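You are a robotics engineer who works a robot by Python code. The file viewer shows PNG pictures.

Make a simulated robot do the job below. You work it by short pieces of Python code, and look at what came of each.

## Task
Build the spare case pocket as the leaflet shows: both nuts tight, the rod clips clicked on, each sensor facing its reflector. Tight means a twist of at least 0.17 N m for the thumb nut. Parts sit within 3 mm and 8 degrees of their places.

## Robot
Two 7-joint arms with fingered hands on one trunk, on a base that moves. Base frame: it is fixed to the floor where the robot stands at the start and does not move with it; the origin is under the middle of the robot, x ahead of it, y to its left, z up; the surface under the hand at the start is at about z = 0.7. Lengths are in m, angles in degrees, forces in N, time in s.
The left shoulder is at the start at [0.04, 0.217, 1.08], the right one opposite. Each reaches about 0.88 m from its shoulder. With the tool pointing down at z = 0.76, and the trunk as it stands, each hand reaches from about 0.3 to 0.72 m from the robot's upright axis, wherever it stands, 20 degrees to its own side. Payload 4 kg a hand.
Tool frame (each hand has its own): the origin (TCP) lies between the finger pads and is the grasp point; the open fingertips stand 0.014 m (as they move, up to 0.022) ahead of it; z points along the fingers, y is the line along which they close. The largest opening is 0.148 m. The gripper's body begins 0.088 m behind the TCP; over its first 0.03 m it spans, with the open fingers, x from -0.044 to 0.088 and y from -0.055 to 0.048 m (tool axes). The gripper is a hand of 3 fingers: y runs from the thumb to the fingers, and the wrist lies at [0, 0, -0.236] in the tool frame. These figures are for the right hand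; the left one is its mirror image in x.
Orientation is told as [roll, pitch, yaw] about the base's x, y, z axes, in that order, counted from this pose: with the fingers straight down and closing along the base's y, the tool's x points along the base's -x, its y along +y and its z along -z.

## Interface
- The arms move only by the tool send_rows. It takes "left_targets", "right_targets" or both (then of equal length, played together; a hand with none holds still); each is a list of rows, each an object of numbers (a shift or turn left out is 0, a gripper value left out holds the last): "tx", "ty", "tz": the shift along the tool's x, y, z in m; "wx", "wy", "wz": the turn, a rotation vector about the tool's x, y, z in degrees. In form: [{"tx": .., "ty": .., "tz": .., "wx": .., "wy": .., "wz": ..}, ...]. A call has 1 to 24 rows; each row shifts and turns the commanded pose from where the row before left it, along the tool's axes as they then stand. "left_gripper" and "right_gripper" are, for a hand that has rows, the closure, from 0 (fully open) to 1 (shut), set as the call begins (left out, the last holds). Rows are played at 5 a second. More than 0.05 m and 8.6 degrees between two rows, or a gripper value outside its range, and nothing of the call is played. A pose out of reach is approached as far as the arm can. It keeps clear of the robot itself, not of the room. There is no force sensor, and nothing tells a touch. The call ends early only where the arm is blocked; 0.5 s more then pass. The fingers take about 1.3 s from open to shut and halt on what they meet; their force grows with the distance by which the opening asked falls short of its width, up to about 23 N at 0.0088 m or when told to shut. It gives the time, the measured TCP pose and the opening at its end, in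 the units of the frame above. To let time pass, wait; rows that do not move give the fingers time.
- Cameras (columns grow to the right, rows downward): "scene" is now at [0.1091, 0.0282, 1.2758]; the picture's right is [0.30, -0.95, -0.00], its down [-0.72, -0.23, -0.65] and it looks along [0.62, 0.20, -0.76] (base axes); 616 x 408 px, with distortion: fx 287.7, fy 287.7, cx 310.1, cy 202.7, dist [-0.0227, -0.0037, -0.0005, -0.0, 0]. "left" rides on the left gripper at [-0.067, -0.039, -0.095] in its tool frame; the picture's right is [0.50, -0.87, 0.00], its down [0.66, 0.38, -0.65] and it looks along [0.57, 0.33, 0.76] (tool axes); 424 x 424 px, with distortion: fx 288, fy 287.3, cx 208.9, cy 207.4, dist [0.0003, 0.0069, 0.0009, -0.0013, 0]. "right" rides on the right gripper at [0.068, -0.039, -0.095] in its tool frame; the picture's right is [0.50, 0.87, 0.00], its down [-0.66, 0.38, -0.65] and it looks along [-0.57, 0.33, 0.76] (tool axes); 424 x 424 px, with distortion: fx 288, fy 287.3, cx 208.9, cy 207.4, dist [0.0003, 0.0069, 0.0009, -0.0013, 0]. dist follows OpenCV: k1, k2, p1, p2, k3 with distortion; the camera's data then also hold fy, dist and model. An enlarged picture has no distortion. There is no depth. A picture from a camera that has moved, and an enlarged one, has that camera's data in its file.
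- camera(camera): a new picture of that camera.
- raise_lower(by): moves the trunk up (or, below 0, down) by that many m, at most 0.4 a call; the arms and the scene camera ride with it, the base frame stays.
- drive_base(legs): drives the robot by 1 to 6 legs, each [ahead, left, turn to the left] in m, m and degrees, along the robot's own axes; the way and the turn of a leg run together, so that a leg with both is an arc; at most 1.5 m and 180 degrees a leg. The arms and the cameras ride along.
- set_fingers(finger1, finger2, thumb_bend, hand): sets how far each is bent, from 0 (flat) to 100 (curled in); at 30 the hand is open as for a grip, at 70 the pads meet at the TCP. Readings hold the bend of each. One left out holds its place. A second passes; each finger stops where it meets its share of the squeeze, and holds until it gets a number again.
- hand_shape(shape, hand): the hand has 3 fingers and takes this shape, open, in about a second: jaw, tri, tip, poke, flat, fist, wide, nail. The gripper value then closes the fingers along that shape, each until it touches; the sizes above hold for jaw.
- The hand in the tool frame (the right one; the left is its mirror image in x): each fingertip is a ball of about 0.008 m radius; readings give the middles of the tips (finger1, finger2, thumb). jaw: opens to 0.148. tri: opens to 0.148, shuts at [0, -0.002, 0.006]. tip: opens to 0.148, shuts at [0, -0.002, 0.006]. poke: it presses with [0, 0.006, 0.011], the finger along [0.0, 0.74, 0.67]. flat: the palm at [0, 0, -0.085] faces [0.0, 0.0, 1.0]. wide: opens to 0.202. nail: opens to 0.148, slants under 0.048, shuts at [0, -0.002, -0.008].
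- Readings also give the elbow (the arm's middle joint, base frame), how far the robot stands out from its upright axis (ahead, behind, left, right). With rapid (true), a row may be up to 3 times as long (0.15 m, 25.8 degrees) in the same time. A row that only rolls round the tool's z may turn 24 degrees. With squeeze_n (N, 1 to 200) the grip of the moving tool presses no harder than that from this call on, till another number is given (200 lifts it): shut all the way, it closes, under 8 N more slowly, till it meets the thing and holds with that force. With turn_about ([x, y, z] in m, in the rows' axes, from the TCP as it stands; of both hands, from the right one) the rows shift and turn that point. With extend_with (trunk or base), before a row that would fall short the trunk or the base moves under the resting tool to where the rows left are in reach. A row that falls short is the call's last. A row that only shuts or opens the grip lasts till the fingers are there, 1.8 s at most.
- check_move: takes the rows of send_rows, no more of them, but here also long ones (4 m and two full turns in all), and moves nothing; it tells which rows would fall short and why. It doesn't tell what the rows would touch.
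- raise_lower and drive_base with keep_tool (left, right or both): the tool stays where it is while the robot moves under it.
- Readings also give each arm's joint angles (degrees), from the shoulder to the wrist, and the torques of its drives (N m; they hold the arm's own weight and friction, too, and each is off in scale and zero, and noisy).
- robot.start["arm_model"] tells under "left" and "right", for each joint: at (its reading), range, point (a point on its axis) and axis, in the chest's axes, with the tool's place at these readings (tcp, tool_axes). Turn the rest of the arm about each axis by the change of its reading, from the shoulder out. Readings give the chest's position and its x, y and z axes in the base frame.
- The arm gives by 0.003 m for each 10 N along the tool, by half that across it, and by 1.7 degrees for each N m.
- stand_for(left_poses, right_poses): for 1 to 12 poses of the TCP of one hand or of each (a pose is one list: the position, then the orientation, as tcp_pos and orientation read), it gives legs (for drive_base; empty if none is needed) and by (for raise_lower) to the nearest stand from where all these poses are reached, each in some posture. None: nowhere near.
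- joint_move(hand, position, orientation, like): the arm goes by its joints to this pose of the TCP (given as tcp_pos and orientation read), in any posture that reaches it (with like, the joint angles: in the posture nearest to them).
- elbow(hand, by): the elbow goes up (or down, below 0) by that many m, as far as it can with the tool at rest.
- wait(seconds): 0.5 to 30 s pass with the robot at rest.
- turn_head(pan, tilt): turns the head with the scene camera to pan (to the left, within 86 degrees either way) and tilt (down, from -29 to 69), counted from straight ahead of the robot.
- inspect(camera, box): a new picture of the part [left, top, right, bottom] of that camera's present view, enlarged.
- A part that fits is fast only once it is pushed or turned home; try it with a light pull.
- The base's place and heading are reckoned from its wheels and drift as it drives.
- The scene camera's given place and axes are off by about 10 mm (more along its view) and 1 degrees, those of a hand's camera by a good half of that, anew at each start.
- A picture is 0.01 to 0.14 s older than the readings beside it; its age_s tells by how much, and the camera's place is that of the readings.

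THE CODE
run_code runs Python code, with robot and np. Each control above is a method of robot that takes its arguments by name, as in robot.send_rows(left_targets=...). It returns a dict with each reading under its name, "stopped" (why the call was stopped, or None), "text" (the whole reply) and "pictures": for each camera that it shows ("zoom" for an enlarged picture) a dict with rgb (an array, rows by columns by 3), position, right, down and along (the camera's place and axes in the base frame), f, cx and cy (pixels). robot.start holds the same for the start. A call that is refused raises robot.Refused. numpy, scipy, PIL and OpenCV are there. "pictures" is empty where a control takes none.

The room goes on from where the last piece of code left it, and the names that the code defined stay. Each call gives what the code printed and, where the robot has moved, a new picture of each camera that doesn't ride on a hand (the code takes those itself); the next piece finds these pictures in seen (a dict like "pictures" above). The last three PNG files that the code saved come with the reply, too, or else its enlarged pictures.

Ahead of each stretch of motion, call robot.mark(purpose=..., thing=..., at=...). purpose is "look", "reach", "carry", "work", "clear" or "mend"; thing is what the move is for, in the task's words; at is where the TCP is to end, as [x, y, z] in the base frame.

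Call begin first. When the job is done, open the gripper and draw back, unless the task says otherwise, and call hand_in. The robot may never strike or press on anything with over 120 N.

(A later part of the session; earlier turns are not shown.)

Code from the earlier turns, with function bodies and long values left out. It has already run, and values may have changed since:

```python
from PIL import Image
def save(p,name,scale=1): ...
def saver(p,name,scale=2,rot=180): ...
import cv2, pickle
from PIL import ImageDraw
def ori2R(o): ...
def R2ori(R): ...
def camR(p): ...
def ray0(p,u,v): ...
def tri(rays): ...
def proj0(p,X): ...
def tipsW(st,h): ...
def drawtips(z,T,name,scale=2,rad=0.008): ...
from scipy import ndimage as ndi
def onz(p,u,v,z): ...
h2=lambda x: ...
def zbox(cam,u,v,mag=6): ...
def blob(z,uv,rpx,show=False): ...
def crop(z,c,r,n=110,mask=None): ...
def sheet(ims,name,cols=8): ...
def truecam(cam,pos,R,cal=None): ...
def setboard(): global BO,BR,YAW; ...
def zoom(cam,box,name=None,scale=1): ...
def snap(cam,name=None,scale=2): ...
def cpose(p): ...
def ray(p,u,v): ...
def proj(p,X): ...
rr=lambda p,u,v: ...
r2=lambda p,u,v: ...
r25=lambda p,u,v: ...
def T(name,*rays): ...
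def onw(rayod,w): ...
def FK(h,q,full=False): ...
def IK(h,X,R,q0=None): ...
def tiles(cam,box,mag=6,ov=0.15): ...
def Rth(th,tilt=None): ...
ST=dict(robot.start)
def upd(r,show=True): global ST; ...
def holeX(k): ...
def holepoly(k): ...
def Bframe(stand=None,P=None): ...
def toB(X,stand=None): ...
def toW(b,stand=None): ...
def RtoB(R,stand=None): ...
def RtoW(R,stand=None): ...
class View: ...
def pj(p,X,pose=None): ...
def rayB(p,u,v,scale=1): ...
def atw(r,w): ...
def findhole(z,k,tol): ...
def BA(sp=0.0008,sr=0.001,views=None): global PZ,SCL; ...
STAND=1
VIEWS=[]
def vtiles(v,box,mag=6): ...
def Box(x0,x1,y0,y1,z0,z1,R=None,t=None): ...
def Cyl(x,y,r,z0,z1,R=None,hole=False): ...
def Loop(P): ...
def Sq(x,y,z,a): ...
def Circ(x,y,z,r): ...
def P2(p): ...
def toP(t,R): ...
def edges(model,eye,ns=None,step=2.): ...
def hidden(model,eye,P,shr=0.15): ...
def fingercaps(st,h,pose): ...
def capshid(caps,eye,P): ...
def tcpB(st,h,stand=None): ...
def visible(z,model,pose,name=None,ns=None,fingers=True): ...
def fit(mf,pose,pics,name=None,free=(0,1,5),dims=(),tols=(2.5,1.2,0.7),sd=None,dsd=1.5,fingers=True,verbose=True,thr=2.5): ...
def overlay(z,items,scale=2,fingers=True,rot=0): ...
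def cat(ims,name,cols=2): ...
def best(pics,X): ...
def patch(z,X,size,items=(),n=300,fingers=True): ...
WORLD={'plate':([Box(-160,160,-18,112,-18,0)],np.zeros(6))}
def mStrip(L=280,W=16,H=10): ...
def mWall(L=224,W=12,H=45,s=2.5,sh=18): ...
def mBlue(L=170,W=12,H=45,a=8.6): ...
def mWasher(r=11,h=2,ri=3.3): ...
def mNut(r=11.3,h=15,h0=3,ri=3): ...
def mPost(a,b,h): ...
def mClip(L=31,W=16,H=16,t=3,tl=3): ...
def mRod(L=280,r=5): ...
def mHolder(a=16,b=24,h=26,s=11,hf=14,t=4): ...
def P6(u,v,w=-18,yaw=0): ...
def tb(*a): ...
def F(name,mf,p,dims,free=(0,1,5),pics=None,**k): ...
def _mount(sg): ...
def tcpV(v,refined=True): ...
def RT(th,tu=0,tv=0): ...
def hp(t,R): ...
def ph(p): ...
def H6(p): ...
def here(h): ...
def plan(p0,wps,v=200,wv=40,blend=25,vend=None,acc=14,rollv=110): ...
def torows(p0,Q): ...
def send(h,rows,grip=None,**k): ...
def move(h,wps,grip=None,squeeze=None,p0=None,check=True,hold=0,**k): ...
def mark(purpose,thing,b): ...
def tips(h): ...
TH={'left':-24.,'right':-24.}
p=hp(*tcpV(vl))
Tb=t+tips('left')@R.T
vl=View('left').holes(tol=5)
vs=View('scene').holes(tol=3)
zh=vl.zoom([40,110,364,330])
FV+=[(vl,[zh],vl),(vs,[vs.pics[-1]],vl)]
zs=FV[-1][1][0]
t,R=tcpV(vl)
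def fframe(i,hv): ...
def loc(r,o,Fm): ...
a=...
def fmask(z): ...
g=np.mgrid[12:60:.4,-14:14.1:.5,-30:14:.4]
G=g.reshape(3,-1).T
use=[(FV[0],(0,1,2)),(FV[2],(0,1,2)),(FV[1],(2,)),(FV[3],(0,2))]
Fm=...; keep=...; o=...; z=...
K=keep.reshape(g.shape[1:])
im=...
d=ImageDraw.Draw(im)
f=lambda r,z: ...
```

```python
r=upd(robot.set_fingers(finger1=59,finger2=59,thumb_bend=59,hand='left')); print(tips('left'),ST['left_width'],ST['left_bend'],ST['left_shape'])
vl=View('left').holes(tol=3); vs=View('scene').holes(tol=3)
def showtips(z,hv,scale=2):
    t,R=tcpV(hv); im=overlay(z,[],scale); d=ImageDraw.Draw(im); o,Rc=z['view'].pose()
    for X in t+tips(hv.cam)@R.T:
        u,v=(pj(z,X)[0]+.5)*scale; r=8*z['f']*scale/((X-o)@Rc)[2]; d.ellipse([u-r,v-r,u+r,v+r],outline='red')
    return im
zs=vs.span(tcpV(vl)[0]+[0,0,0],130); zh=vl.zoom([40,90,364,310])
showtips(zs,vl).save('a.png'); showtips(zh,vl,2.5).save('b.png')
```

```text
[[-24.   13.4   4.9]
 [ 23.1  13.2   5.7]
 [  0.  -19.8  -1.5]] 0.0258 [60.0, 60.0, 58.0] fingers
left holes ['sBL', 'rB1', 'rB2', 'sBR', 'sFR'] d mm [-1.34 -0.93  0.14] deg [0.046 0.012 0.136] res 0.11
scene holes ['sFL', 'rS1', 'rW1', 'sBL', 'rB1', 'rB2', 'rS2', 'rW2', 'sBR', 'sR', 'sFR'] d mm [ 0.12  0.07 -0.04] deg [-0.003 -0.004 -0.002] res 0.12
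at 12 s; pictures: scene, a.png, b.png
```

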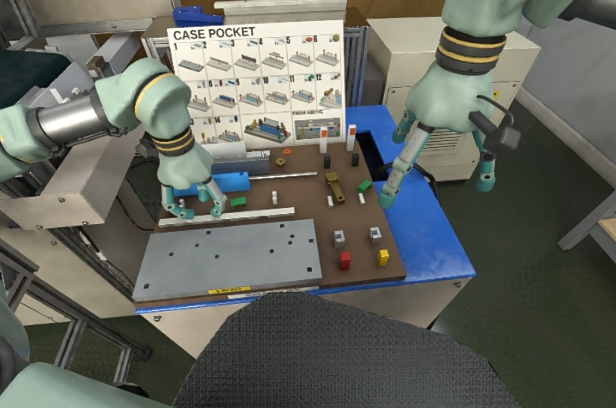

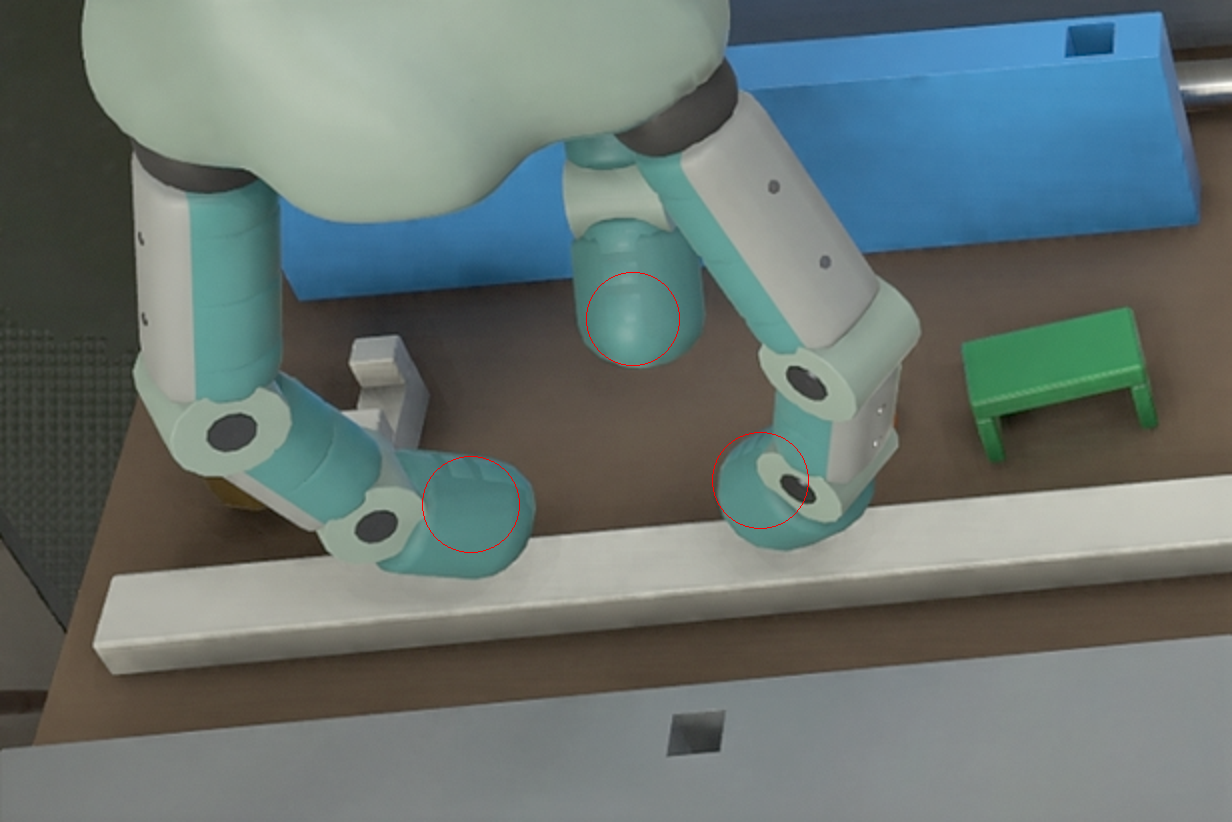

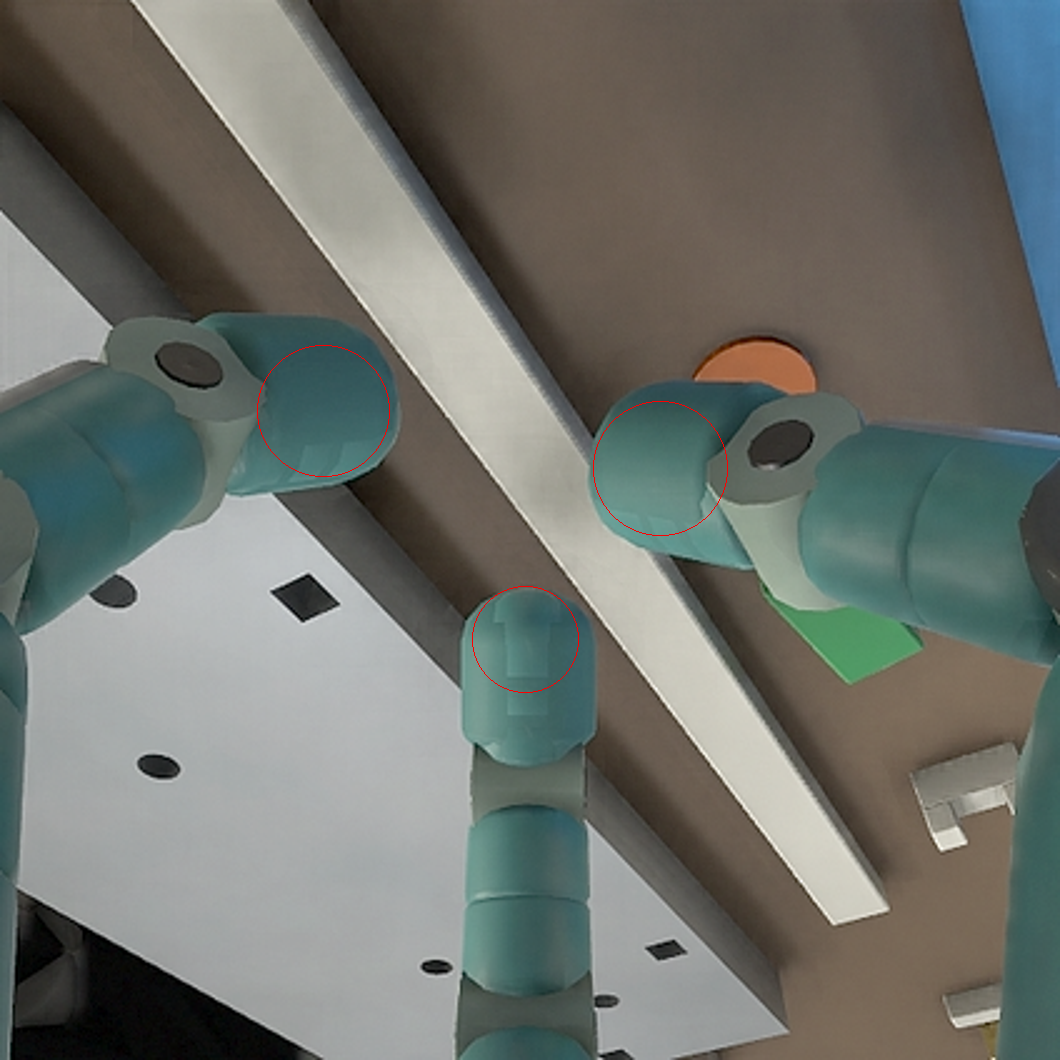

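```python
for v in VIEWS[-6:]: print(v.cam,v.pos,np.round(v.pose()[0],2))
mark('reach','the strip (step 2)',(-58,141.5,15))
move('left',[(-58,145,62,90)])
r=upd(robot.hand_shape(shape='jaw',hand='left')); print(tips('left'))
vl=View('left').holes(tol=4)
p=move('left',[(-58,141.5,58,90),(-58,141.5,54,90),(-58,141.5,25,90)],grip=0.73,v=30,blend=2)
print(tips('left'),ST['left_bend'])
vl=View('left').holes(tol=4); vs=View('scene').holes(tol=3)
zs=vs.span(tcpV(vl)[0]+[0,0,0],130); zh=vl.zoom([40,90,364,310])
showtips(zs,vl).save('a.png'); showtips(zh,vl,2.5).save('b.png'); print(hp(*tcpV(vl)))
```

```text
scene [ 0.2192 -0.0216  1.1969] [ 116.9  -243.77  458.59]
right [ 0.4965 -0.1172  1.0132] [317.5  -36.54 280.98]
left [0.5193 0.3788 0.8547] [-121.88  193.68  118.58]
scene [ 0.2192 -0.0215  1.1969] [ 116.86 -243.66  458.55]
left [0.5207 0.3804 0.8537] [-122.42  193.83  117.8 ]
scene [ 0.2192 -0.0214  1.1969] [ 116.72 -243.64  458.48]
left rows 3 at [-57.74 144.02  62.76  -0.06   0.19  90.14] err [ 0.26 -0.98  0.76 -0.06  0.19  0.14] width 33.7 t 13.4
[[-69.   39.8   7.3]
 [ 68.3  39.6   7. ]
 [  0.6 -82.    6.6]]
left holes ['rS1', 'rW1', 'sBL', 'rB1', 'rW2', 'sBR', 'sR', 'sFR'] d mm [-0.29 -0.48 -0.07] deg [-0.038 -0.016 -0.009] res 0.15
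left rows 7 at [-59.05 141.55  25.5   -0.09   0.12  90.15] err [-1.05  0.05  0.5  -0.09  0.12  0.15] width 46.4 t 16.3
[[-23.3  13.4   5.1]
 [ 22.6  13.3   4.3]
 [ -1.  -32.7   4.8]] [60.0, 60.0, 56.0]
left holes ['sBL', 'rB1', 'rW2', 'sBR', 'sR'] d mm [ 0.33 -1.28 -0.68] deg [ 0.029 -0.003  0.01 ] res 0.02
scene holes ['sFL', 'rS1', 'rW1', 'sBL', 'rB1', 'rB2', 'rS2', 'rW2', 'sBR', 'sR', 'sFR'] d mm [ 0.02  0.25 -0.23] deg [ 0.001 -0.024 -0.012] res 0.14
[-57.7825 141.362   24.7769  -0.0717   0.1428  90.1618]
at 16 s; pictures: scene, a.png, b.png
```

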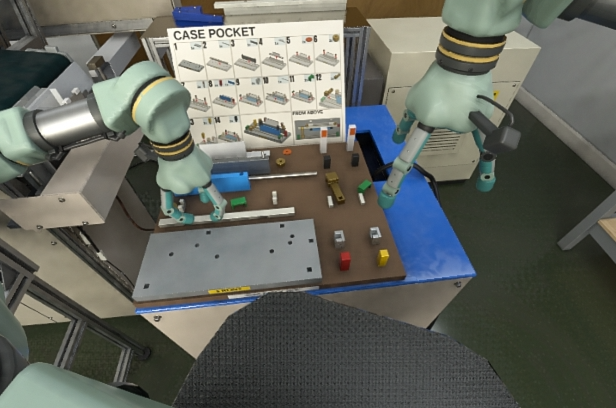

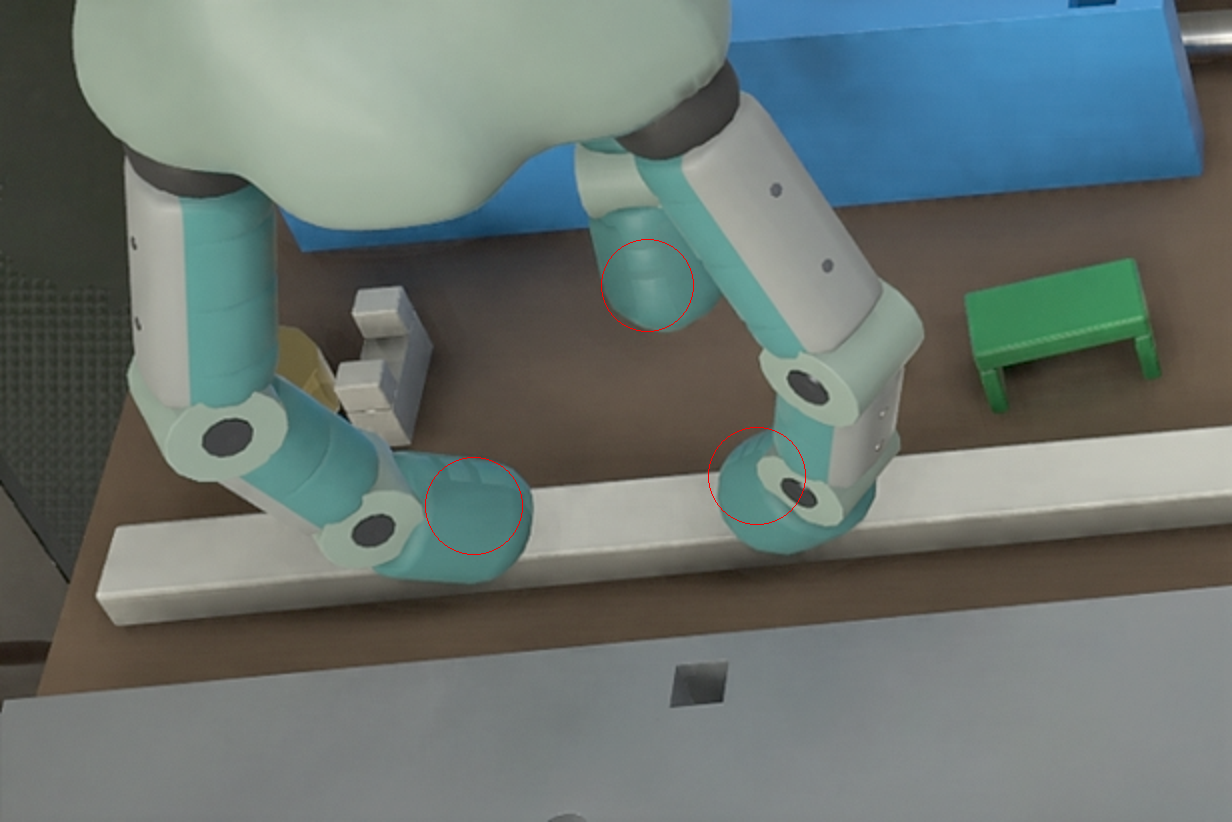

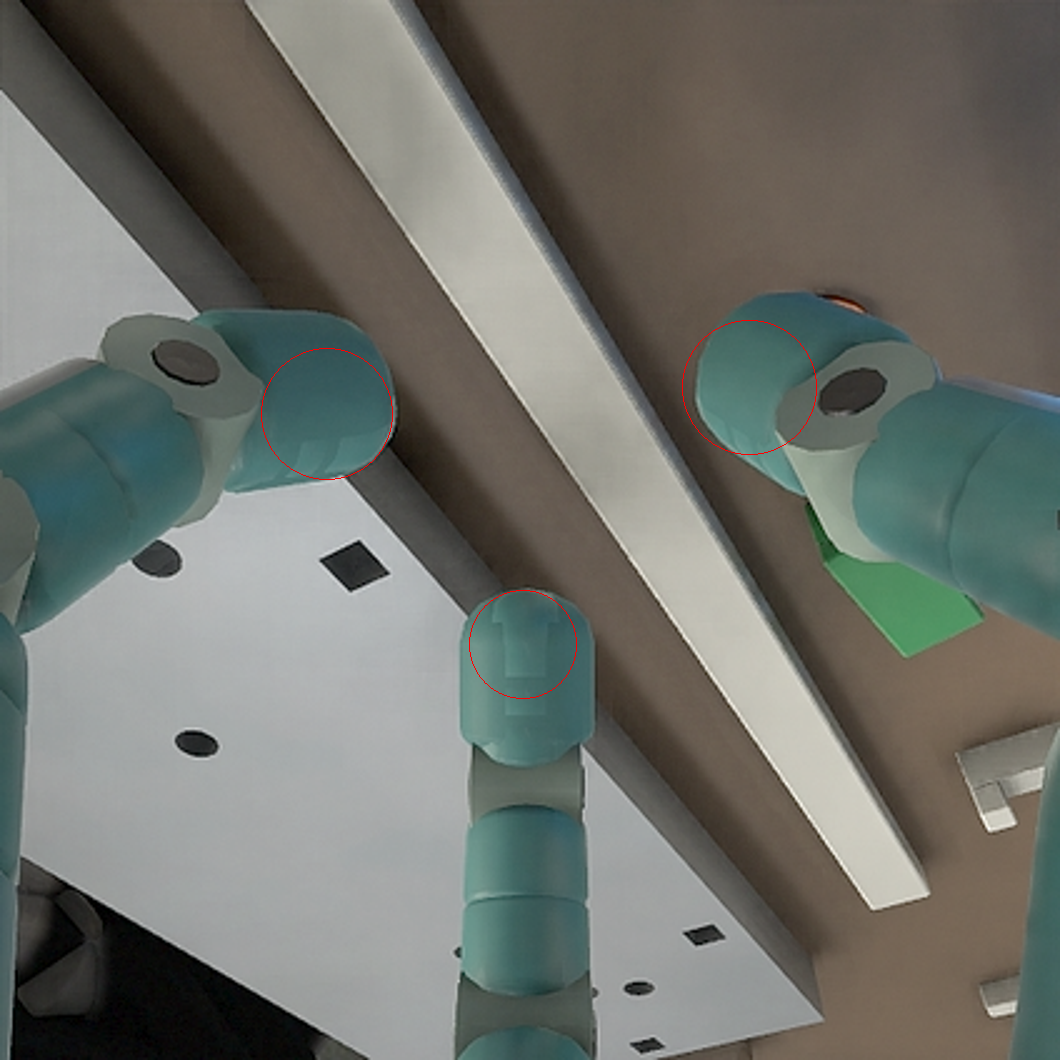

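```python
BA()
for nm,i,r in (('DIP f1 h',0,rayB(zh,186,361,2.5)),('DIP f1 s',0,rayB(zs,373,530,2)),('PIP f1',0,rayB(zs,227,437,2)),('DIP th',2,rayB(zh,852,391,2.5)),('DIP f2',1,rayB(zs,798,492,2)),('PIP f2',1,rayB(zs,808,386,2))):
    o,Fm=fframe(i,vl); a,d=loc(r,o,Fm); print(nm,[np.round(a+d*(np.sign(a[1])*w-a[1])/d[1],1) for w in (8,8.5)])
def hull(use,name,rr=(12,60),zr=(-30,24)):
    g=np.mgrid[rr[0]:rr[1]:.4,-14:14.1:.5,zr[0]:zr[1]:.4]; G=g.reshape(3,-1).T; keep=np.ones(len(G),bool)
    for z,hv,fs in use:
        m=fmask(z)
        for i in fs:
            o,Fm=fframe(i,hv); uv=np.round(pj(z,o+G@Fm.T)).astype(int); ins=(uv[:,0]>=0)&(uv[:,1]>=0)&(uv[:,0]<m.shape[1])&(uv[:,1]<m.shape[0])
            k=np.ones(len(G),bool); k[ins]=m[uv[ins,1],uv[ins,0]]; keep&=k
    K=keep.reshape(g.shape[1:])
    im=Image.fromarray((K.sum(1).T*5).clip(0,255).astype(np.uint8)).resize((K.shape[0]*6,K.shape[2]*6),Image.NEAREST).convert('RGB'); d=ImageDraw.Draw(im)
    f=lambda r,z:((r-rr[0])*15+3,(z-zr[0])*15+3)
    for r in range(0,60,5): d.line([f(r,zr[0]),f(r,zr[1])],fill=(90,0,0)); d.text(f(r,zr[1]-2),str(r),fill='yellow')
    for zz in range(-25,24,5): d.line([f(rr[0],zz),f(rr[1],zz)],fill=(90,0,0)); d.text(f(rr[0],zz),str(zz),fill='yellow')
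    im.save(name)
hull([(zh,vl,(0,1)),(zs,vl,(0,1))],'a.png')
```

```text
scene dt [-0.11  0.1   6.29] dr [ 0.46 -0.36  0.14] sd [1.51 1.89 2.58] [0.04 0.16 0.18]
left dt [3.52 0.89 3.2 ] dr [0.06 0.06 0.26] sd [0.68 1.86 2.12] [0.03 0.16 0.18]
right dt [ 0.68 -0.33 -2.76] dr [-0.42  0.11 -0.32] sd [1.26 2.   2.56] [0.08 0.16 0.19]
PZ 0.7345 (0.0028) scale 0.9979 (0.0026)
stand 0 [0.3948 0.187 ] 24.31 sd [0.85 0.76]
stand 1 [0.3968 0.1861] 24.29 sd [0.61 0.57]
views 16 dev rms mm [0.36 0.27 0.26] deg [0.019 0.015 0.034] res rms 0.034 max 0.141 mm
DIP f1 h [array([42.7,  8. , -8.8]), array([42.6,  8.5, -9.5])]
DIP f1 s [array([42.2, -8. , -7.6]), array([42.2, -8.5, -8.2])]
PIP f1 [array([ 53.6,  -8. , -39.1]), array([ 53.6,  -8.5, -39.5])]
DIP th [array([ 42.3,  -8. , -14.5]), array([ 42.3,  -8.5, -15.2])]
DIP f2 [array([43.7,  8. , -8.4]), array([44.4,  8.5, -9.3])]
PIP f2 [array([ 54.9,   8. , -39.6]), array([ 55.5,   8.5, -40.5])]
at 16 s; pictures: a.png
```

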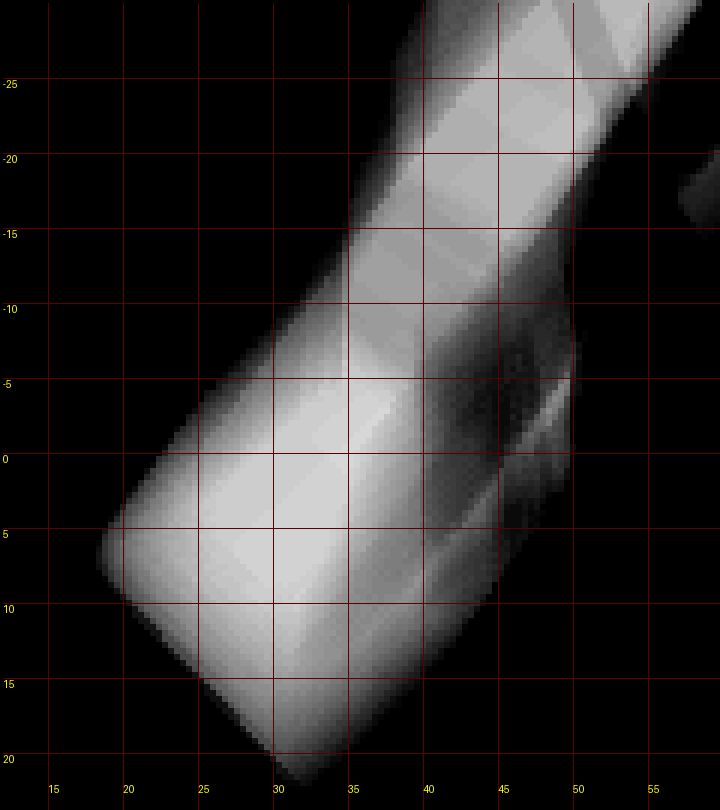

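```python
lib4=r'''
CUR={}
def here(h):
    v=View(h); key=ST['time']
    if h in CUR and CUR[h][0]==key and np.allclose(CUR[h][1].pos,v.pos,atol=1e-6): v=CUR[h][1]
    else: v.holes(tol=3.5,verbose=False); CUR[h]=(key,v)
    p=hp(*tcpV(v)); p[5]+=360*np.round((TH[h]-p[5])/360); TH[h]=p[5]; v.hp=p; return p.copy()
def HV(h): here(h); return CUR[h][1]
def SV():
    v=View('scene'); key=ST['time']
    if 'scene' in CUR and CUR['scene'][0]==key and np.allclose(CUR['scene'][1].pos,v.pos,atol=1e-6): return CUR['scene'][1]
    if 'scene' in CUR and CUR['scene'][1].stand==STAND: v.d=CUR['scene'][1].d.copy()
    v.holes(tol=3,verbose=False); CUR['scene']=(key,v)
    if v in VIEWS and sum(q.cam=='scene' and q.stand==STAND for q in VIEWS)>5: VIEWS.remove(v)
    return v
def move(h,wps,grip=None,squeeze=None,p0=None,check=True,hold=0,**k):
    p0=here(h) if p0 is None else p0; Q=plan(p0,wps,**k); rows=torows(p0,Q)+[{}]*hold
    if check and np.abs(Q[-1]-p0).max()>25:
        c=robot.check_move(**{h+'_targets':rows[:24]})
        if not c['text'].startswith('every row is in reach'): print('CHECK:',c['text'][:900]); raise RuntimeError('not in reach')
    r=send(h,rows,grip,**({'squeeze_n':squeeze} if squeeze else {})); TH[h]=Q[-1][5]; p=here(h)
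    print(h,'rows',len(rows),'at',np.round(p,2),'err',np.round(p-Q[-1],2),'holes',len(CUR[h][1].obs),'width %.1f'%(ST[h+'_width']*1e3),'t',ST['time'])
    return p
def rel(h,d,**k):
    p=here(h); d=np.array(d,float)
    d=np.r_[d,0,0,0] if len(d)==3 else (np.r_[d[:3],0,0,d[3]] if len(d)==4 else d)
    return move(h,[p+d],**k)
def grip(h,c,squeeze=None):
    r=send(h,[{}],c,**({'squeeze_n':squeeze} if squeeze else {})); p=here(h)
    print(h,'grip',c,'at',np.round(p,2),'width %.1f'%(ST[h+'_width']*1e3),'tips',np.round(tips(h),1).tolist(),'t',ST['time']); return p
def two(h,X=None,size=110,items=(),box=(62,70,362,370),tipsy=False):
    hv=HV(h); sv=SV(); X=tcpV(hv)[0] if X is None else X
    zs=sv.span(X,size); zh=hv.zoom(list(box))
    (showtips(zs,hv) if tipsy else overlay(zs,items,2)).save('a.png'); (showtips(zh,hv,2.2) if tipsy else overlay(zh,items,2.2)).save('b.png'); return zs,zh
'''
exec(lib4)
move('left',[(-58,143.3,5,90),(-58,143.3,-5.3,90)],v=40,blend=3)
print(tips('left'))
zs,zh=two('left',tipsy=True)
```

```text
left rows 5 at [-57.92 142.73  -2.4    0.44  -0.4   90.13] err [ 0.08 -0.57  2.9   0.44 -0.4   0.13] holes 6 width 41.5 t 17.8
[[-24.2  15.2   5.2]
 [ 24.   13.9   5.2]
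 [ -0.1 -27.7   5.8]]
at 18 s; pictures: scene, a.png, b.png
```

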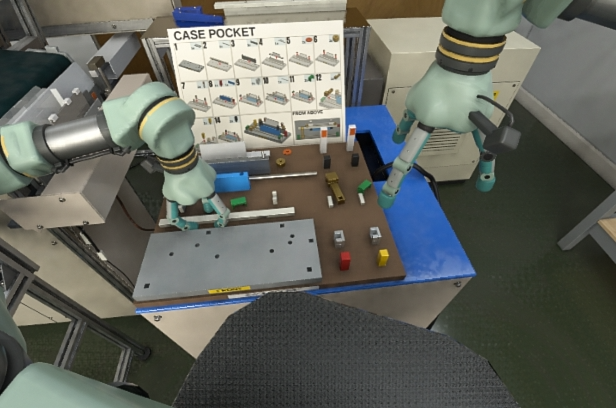

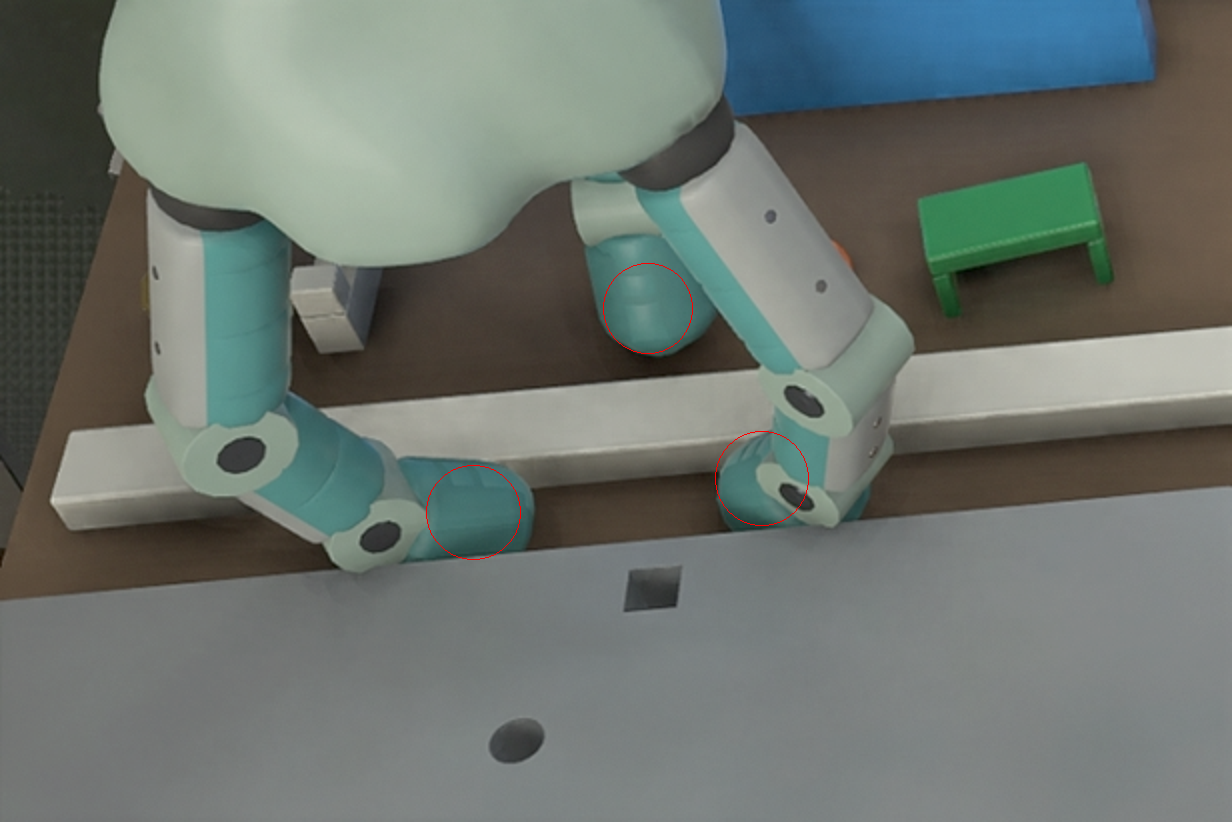

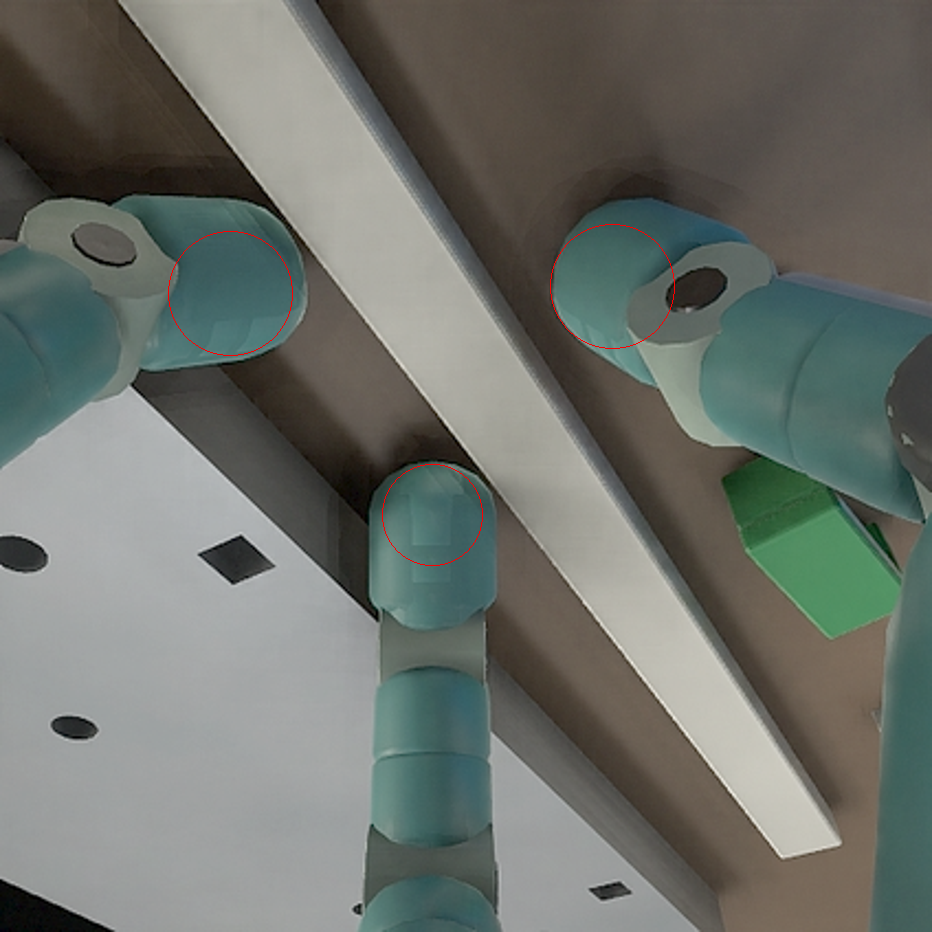

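```python
grip('left',1.0)
zs,zh=two('left',tipsy=True)
def fitpart(name,h=None,mf=None,dims=(),free=(0,1,2,3,4,5),pts=None,sizes=(70,),guess=None,extra=(),hmag=(1.05,),**k):
    m,p=WORLD[name]; p=np.array(p if guess is None else guess,float); t,R=P2(p); pics=list(extra); sv=SV()
    for q in (pts if pts is not None else [(0,0,8)]):
        X=t+R@np.array(q,float); pics.append(sv.span(X,sizes[0]))
        if h:
            hv=HV(h); o,Rc=hv.pose(); u,v=pj(hv.full,X)[0]
            if ((X-o)@Rc)[2]>30 and 10<u<414 and 10<v<414: pics.append(hv.span(X,sizes[-1]))
    p,d=fit(mf or m,p,pics,name,free=free,dims=dims,**k); WORLD[name]=(mf(*d) if mf else m,p); return p,pics
WORLD['strip']=(mStrip(280,16,8),WORLD['strip'][1])
p,pics=fitpart('strip','left',pts=[(-125,0,4),(-42,0,4),(40,0,4),(125,0,4)],sizes=(90,))
```

```text
left grip 1.0 at [-57.09 143.03  -1.62   0.32  -0.54  90.08] width 23.5 tips [[-18.6, 11.3, 5.5], [17.7, 12.1, 5.8], [0.0, -19.7, 5.7]] t 18.6
strip pose [-15.7  147.41 -17.27   0.03  -0.01  -0.02]  sd [0.03 0.03 0.03 0.23 0.02 0.02] n 503 med 0.13
at 19 s; pictures: scene, a.png, b.png
```

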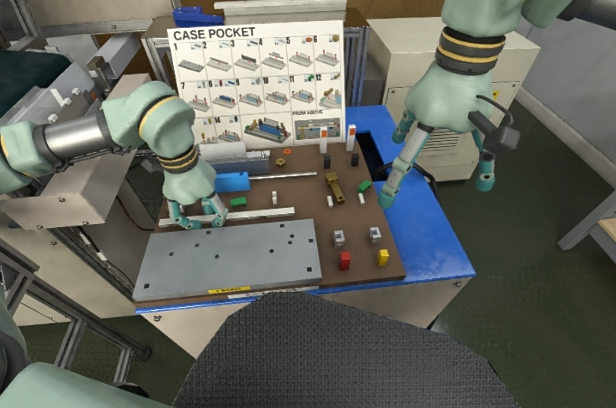

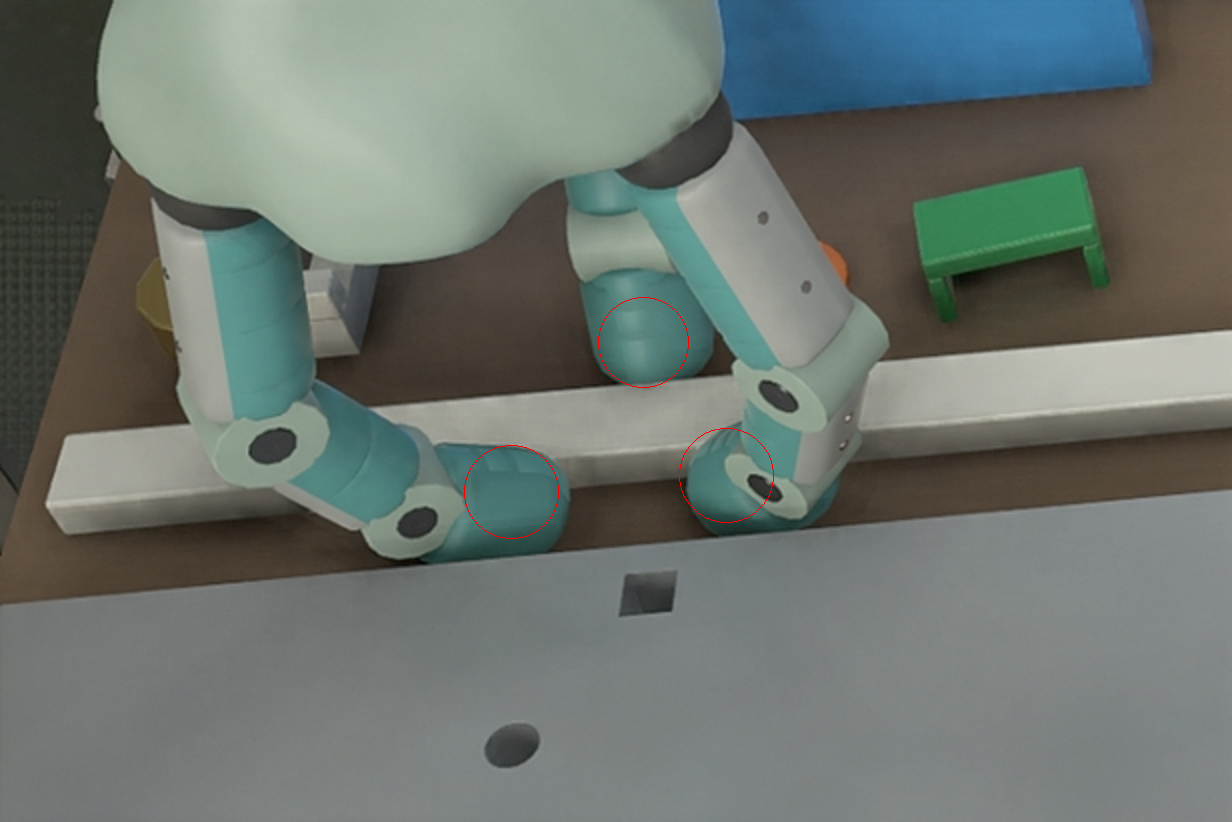

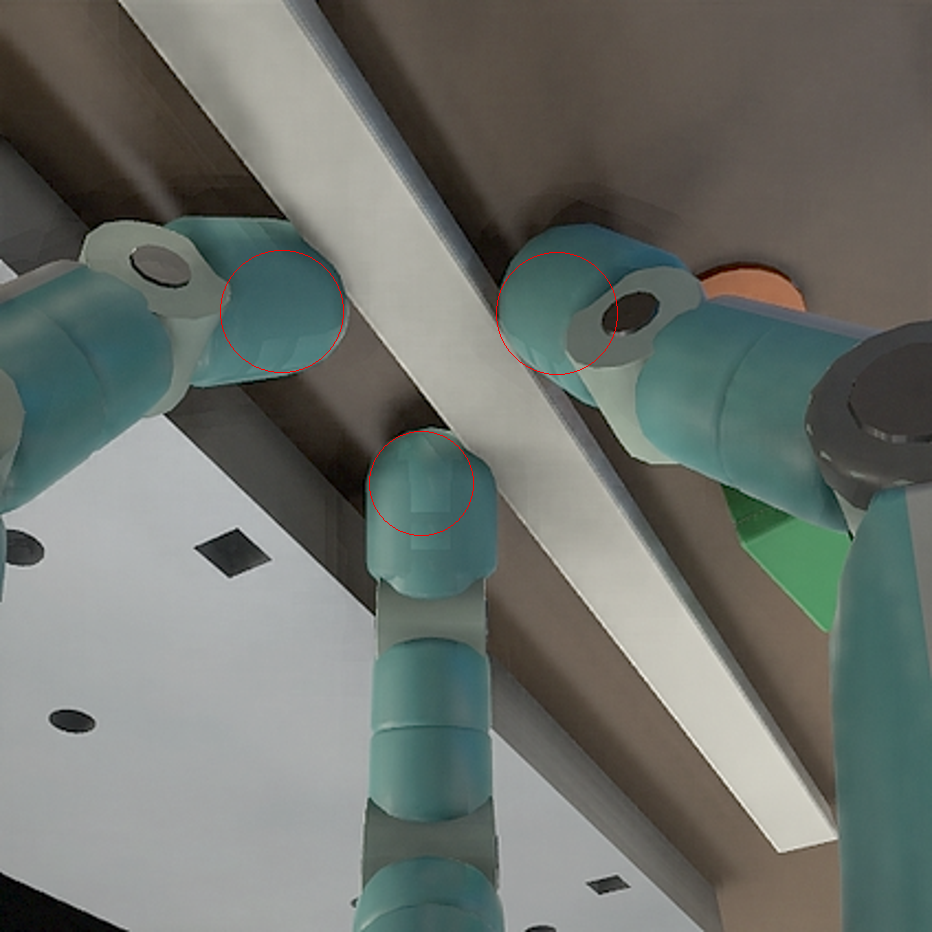

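```python
def vline(h,dz,v=40,**k):
    p=here(h); return move(h,[p+[0,0,dz,0,0,0]],v=v,check=False,**k)
def inhand(name,h):
    t,R=ph(here(h)); t2,R2=P2(WORLD[name][1]); return R.T@(t2-t),R.T@R2
def carried(h,G):
    t,R=ph(here(h)); return toP(t+R@G[0],R@G[1])
def handfor(G,target,thref):
    t2,R2=P2(np.array(target,float)); R=R2@G[1].T; p=hp(t2-R@G[0],R); p[5]+=360*np.round((thref-p[5])/360); return p
G=inhand('strip','left')
mark('carry','the strip (step 2)',(-42,56,16))
vline('left',39); print(tips('left'))
g=carried('left',G); print('expected',g)
p,pics=fitpart('strip','left',pts=[(-125,0,4),(-42,0,4),(40,0,4),(125,0,4)],sizes=(90,),guess=g,tols=(4,2,1,.7))
it=[('strip',*WORLD['strip'])]
cat([overlay(z,it,1) for z in pics],'a.png',3)
```

```text
left rows 6 at [-57.58 142.9   33.05   0.33  -0.48  90.16] err [-0.49 -0.13 -4.33  0.01  0.05  0.08] holes 4 width 0.1 t 20.4
[[ -9.7   5.8   6. ]
 [  3.7   2.4   6.7]
 [  0.5 -10.1   6.2]]
expected [-16.2124 147.3436  17.3649   0.0356   0.044    0.0601]
strip pose [-18.54 148.87  17.38  12.8   -0.03   0.1 ]  sd [0.14 0.08 0.11 0.76 0.05 0.03] n 121 med 0.16
at 20 s; pictures: scene, a.png
```

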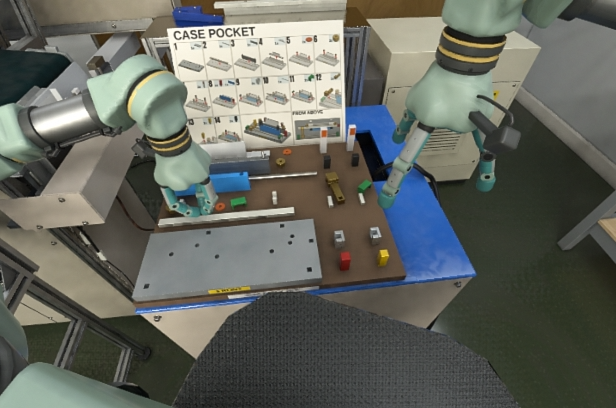

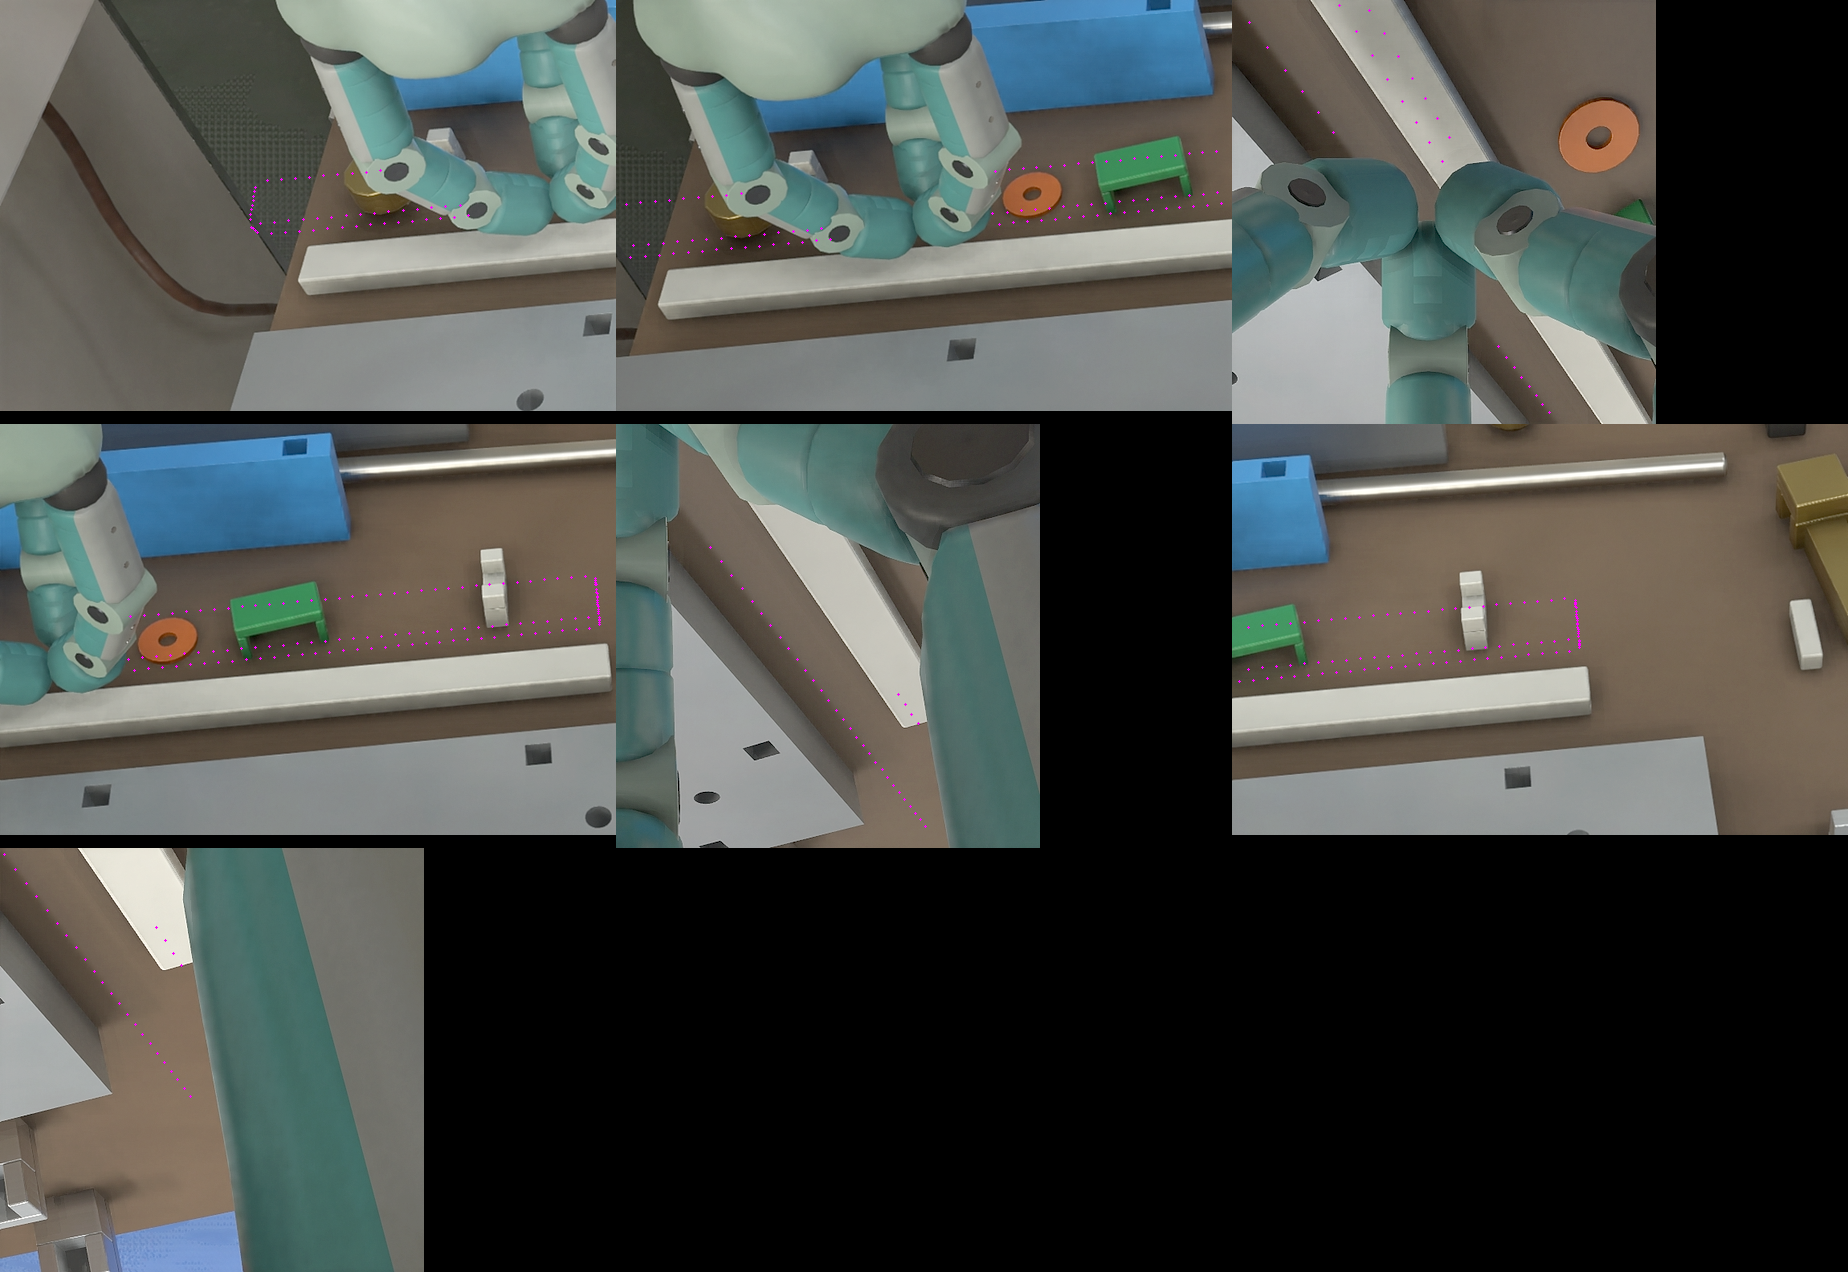

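```python
p,pics=fitpart('strip','left',pts=[(-125,0,4),(-42,0,4),(40,0,4),(125,0,4)],sizes=(90,),guess=[-15.7,147.4,-17.3,0,0,0])
mark('mend','the strip (step 2)',(-21,142.3,-2.5))
move('left',[(-21,142.3,28,90),(-21,142.3,8,90)],grip=0.75,v=40,blend=15); print(tips('left'))
```

```text
strip pose [-16.23 147.67 -17.36  -0.69   0.03   0.05]  sd [0.03 0.03 0.03 0.24 0.02 0.01] n 517 med 0.08
left rows 7 at [-21.26 142.6    8.29  -0.3    0.1   89.5 ] err [-0.26  0.3   0.29 -0.3   0.1  -0.5 ] holes 3 width 35.3 t 22.3
[[-22.   13.    5.8]
 [ 23.2  13.1   5.8]
 [ -0.6 -25.9   5.7]]
at 22 s; pictures: scene, 341_zoom.png, 342_zoom.png, 343_zoom.png
```

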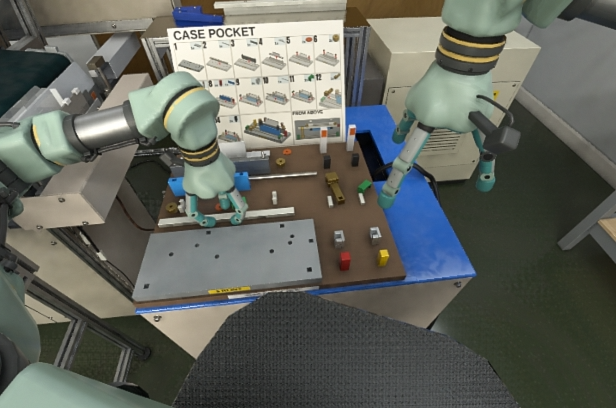

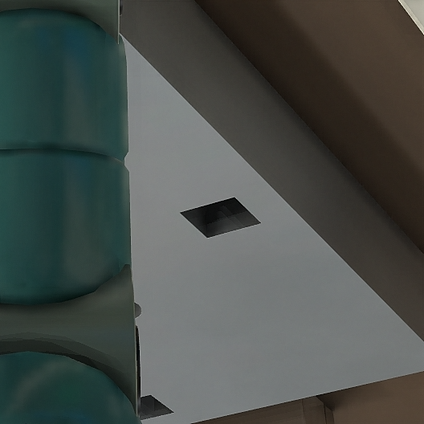

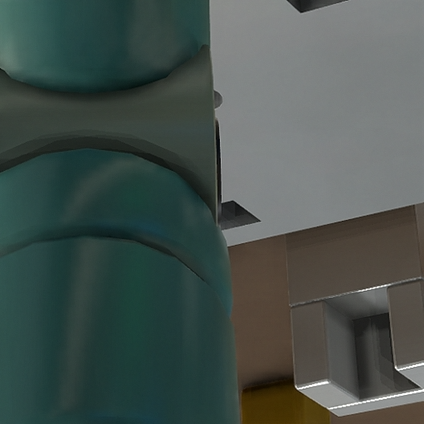

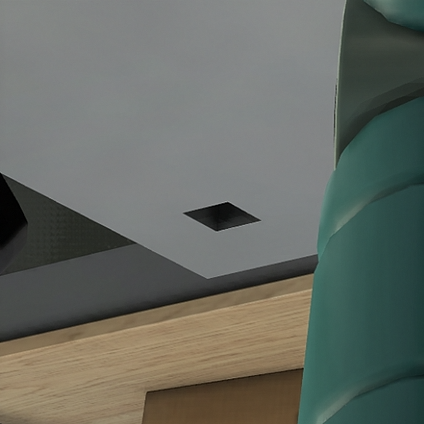

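```python
move('left',[(-21,142.3,-2.6,90)],v=25); print(tips('left'))
zs,zh=two('left',tipsy=True)
```

```text
left rows 3 at [-20.95 142.26  -1.59   0.11   0.04  90.06] err [ 0.05 -0.04  1.01  0.11  0.04  0.06] holes 3 width 35.4 t 23.2
[[-22.   13.    5.8]
 [ 23.2  13.1   5.8]
 [ -0.6 -25.9   5.7]]
at 23 s; pictures: scene, a.png, b.png
```

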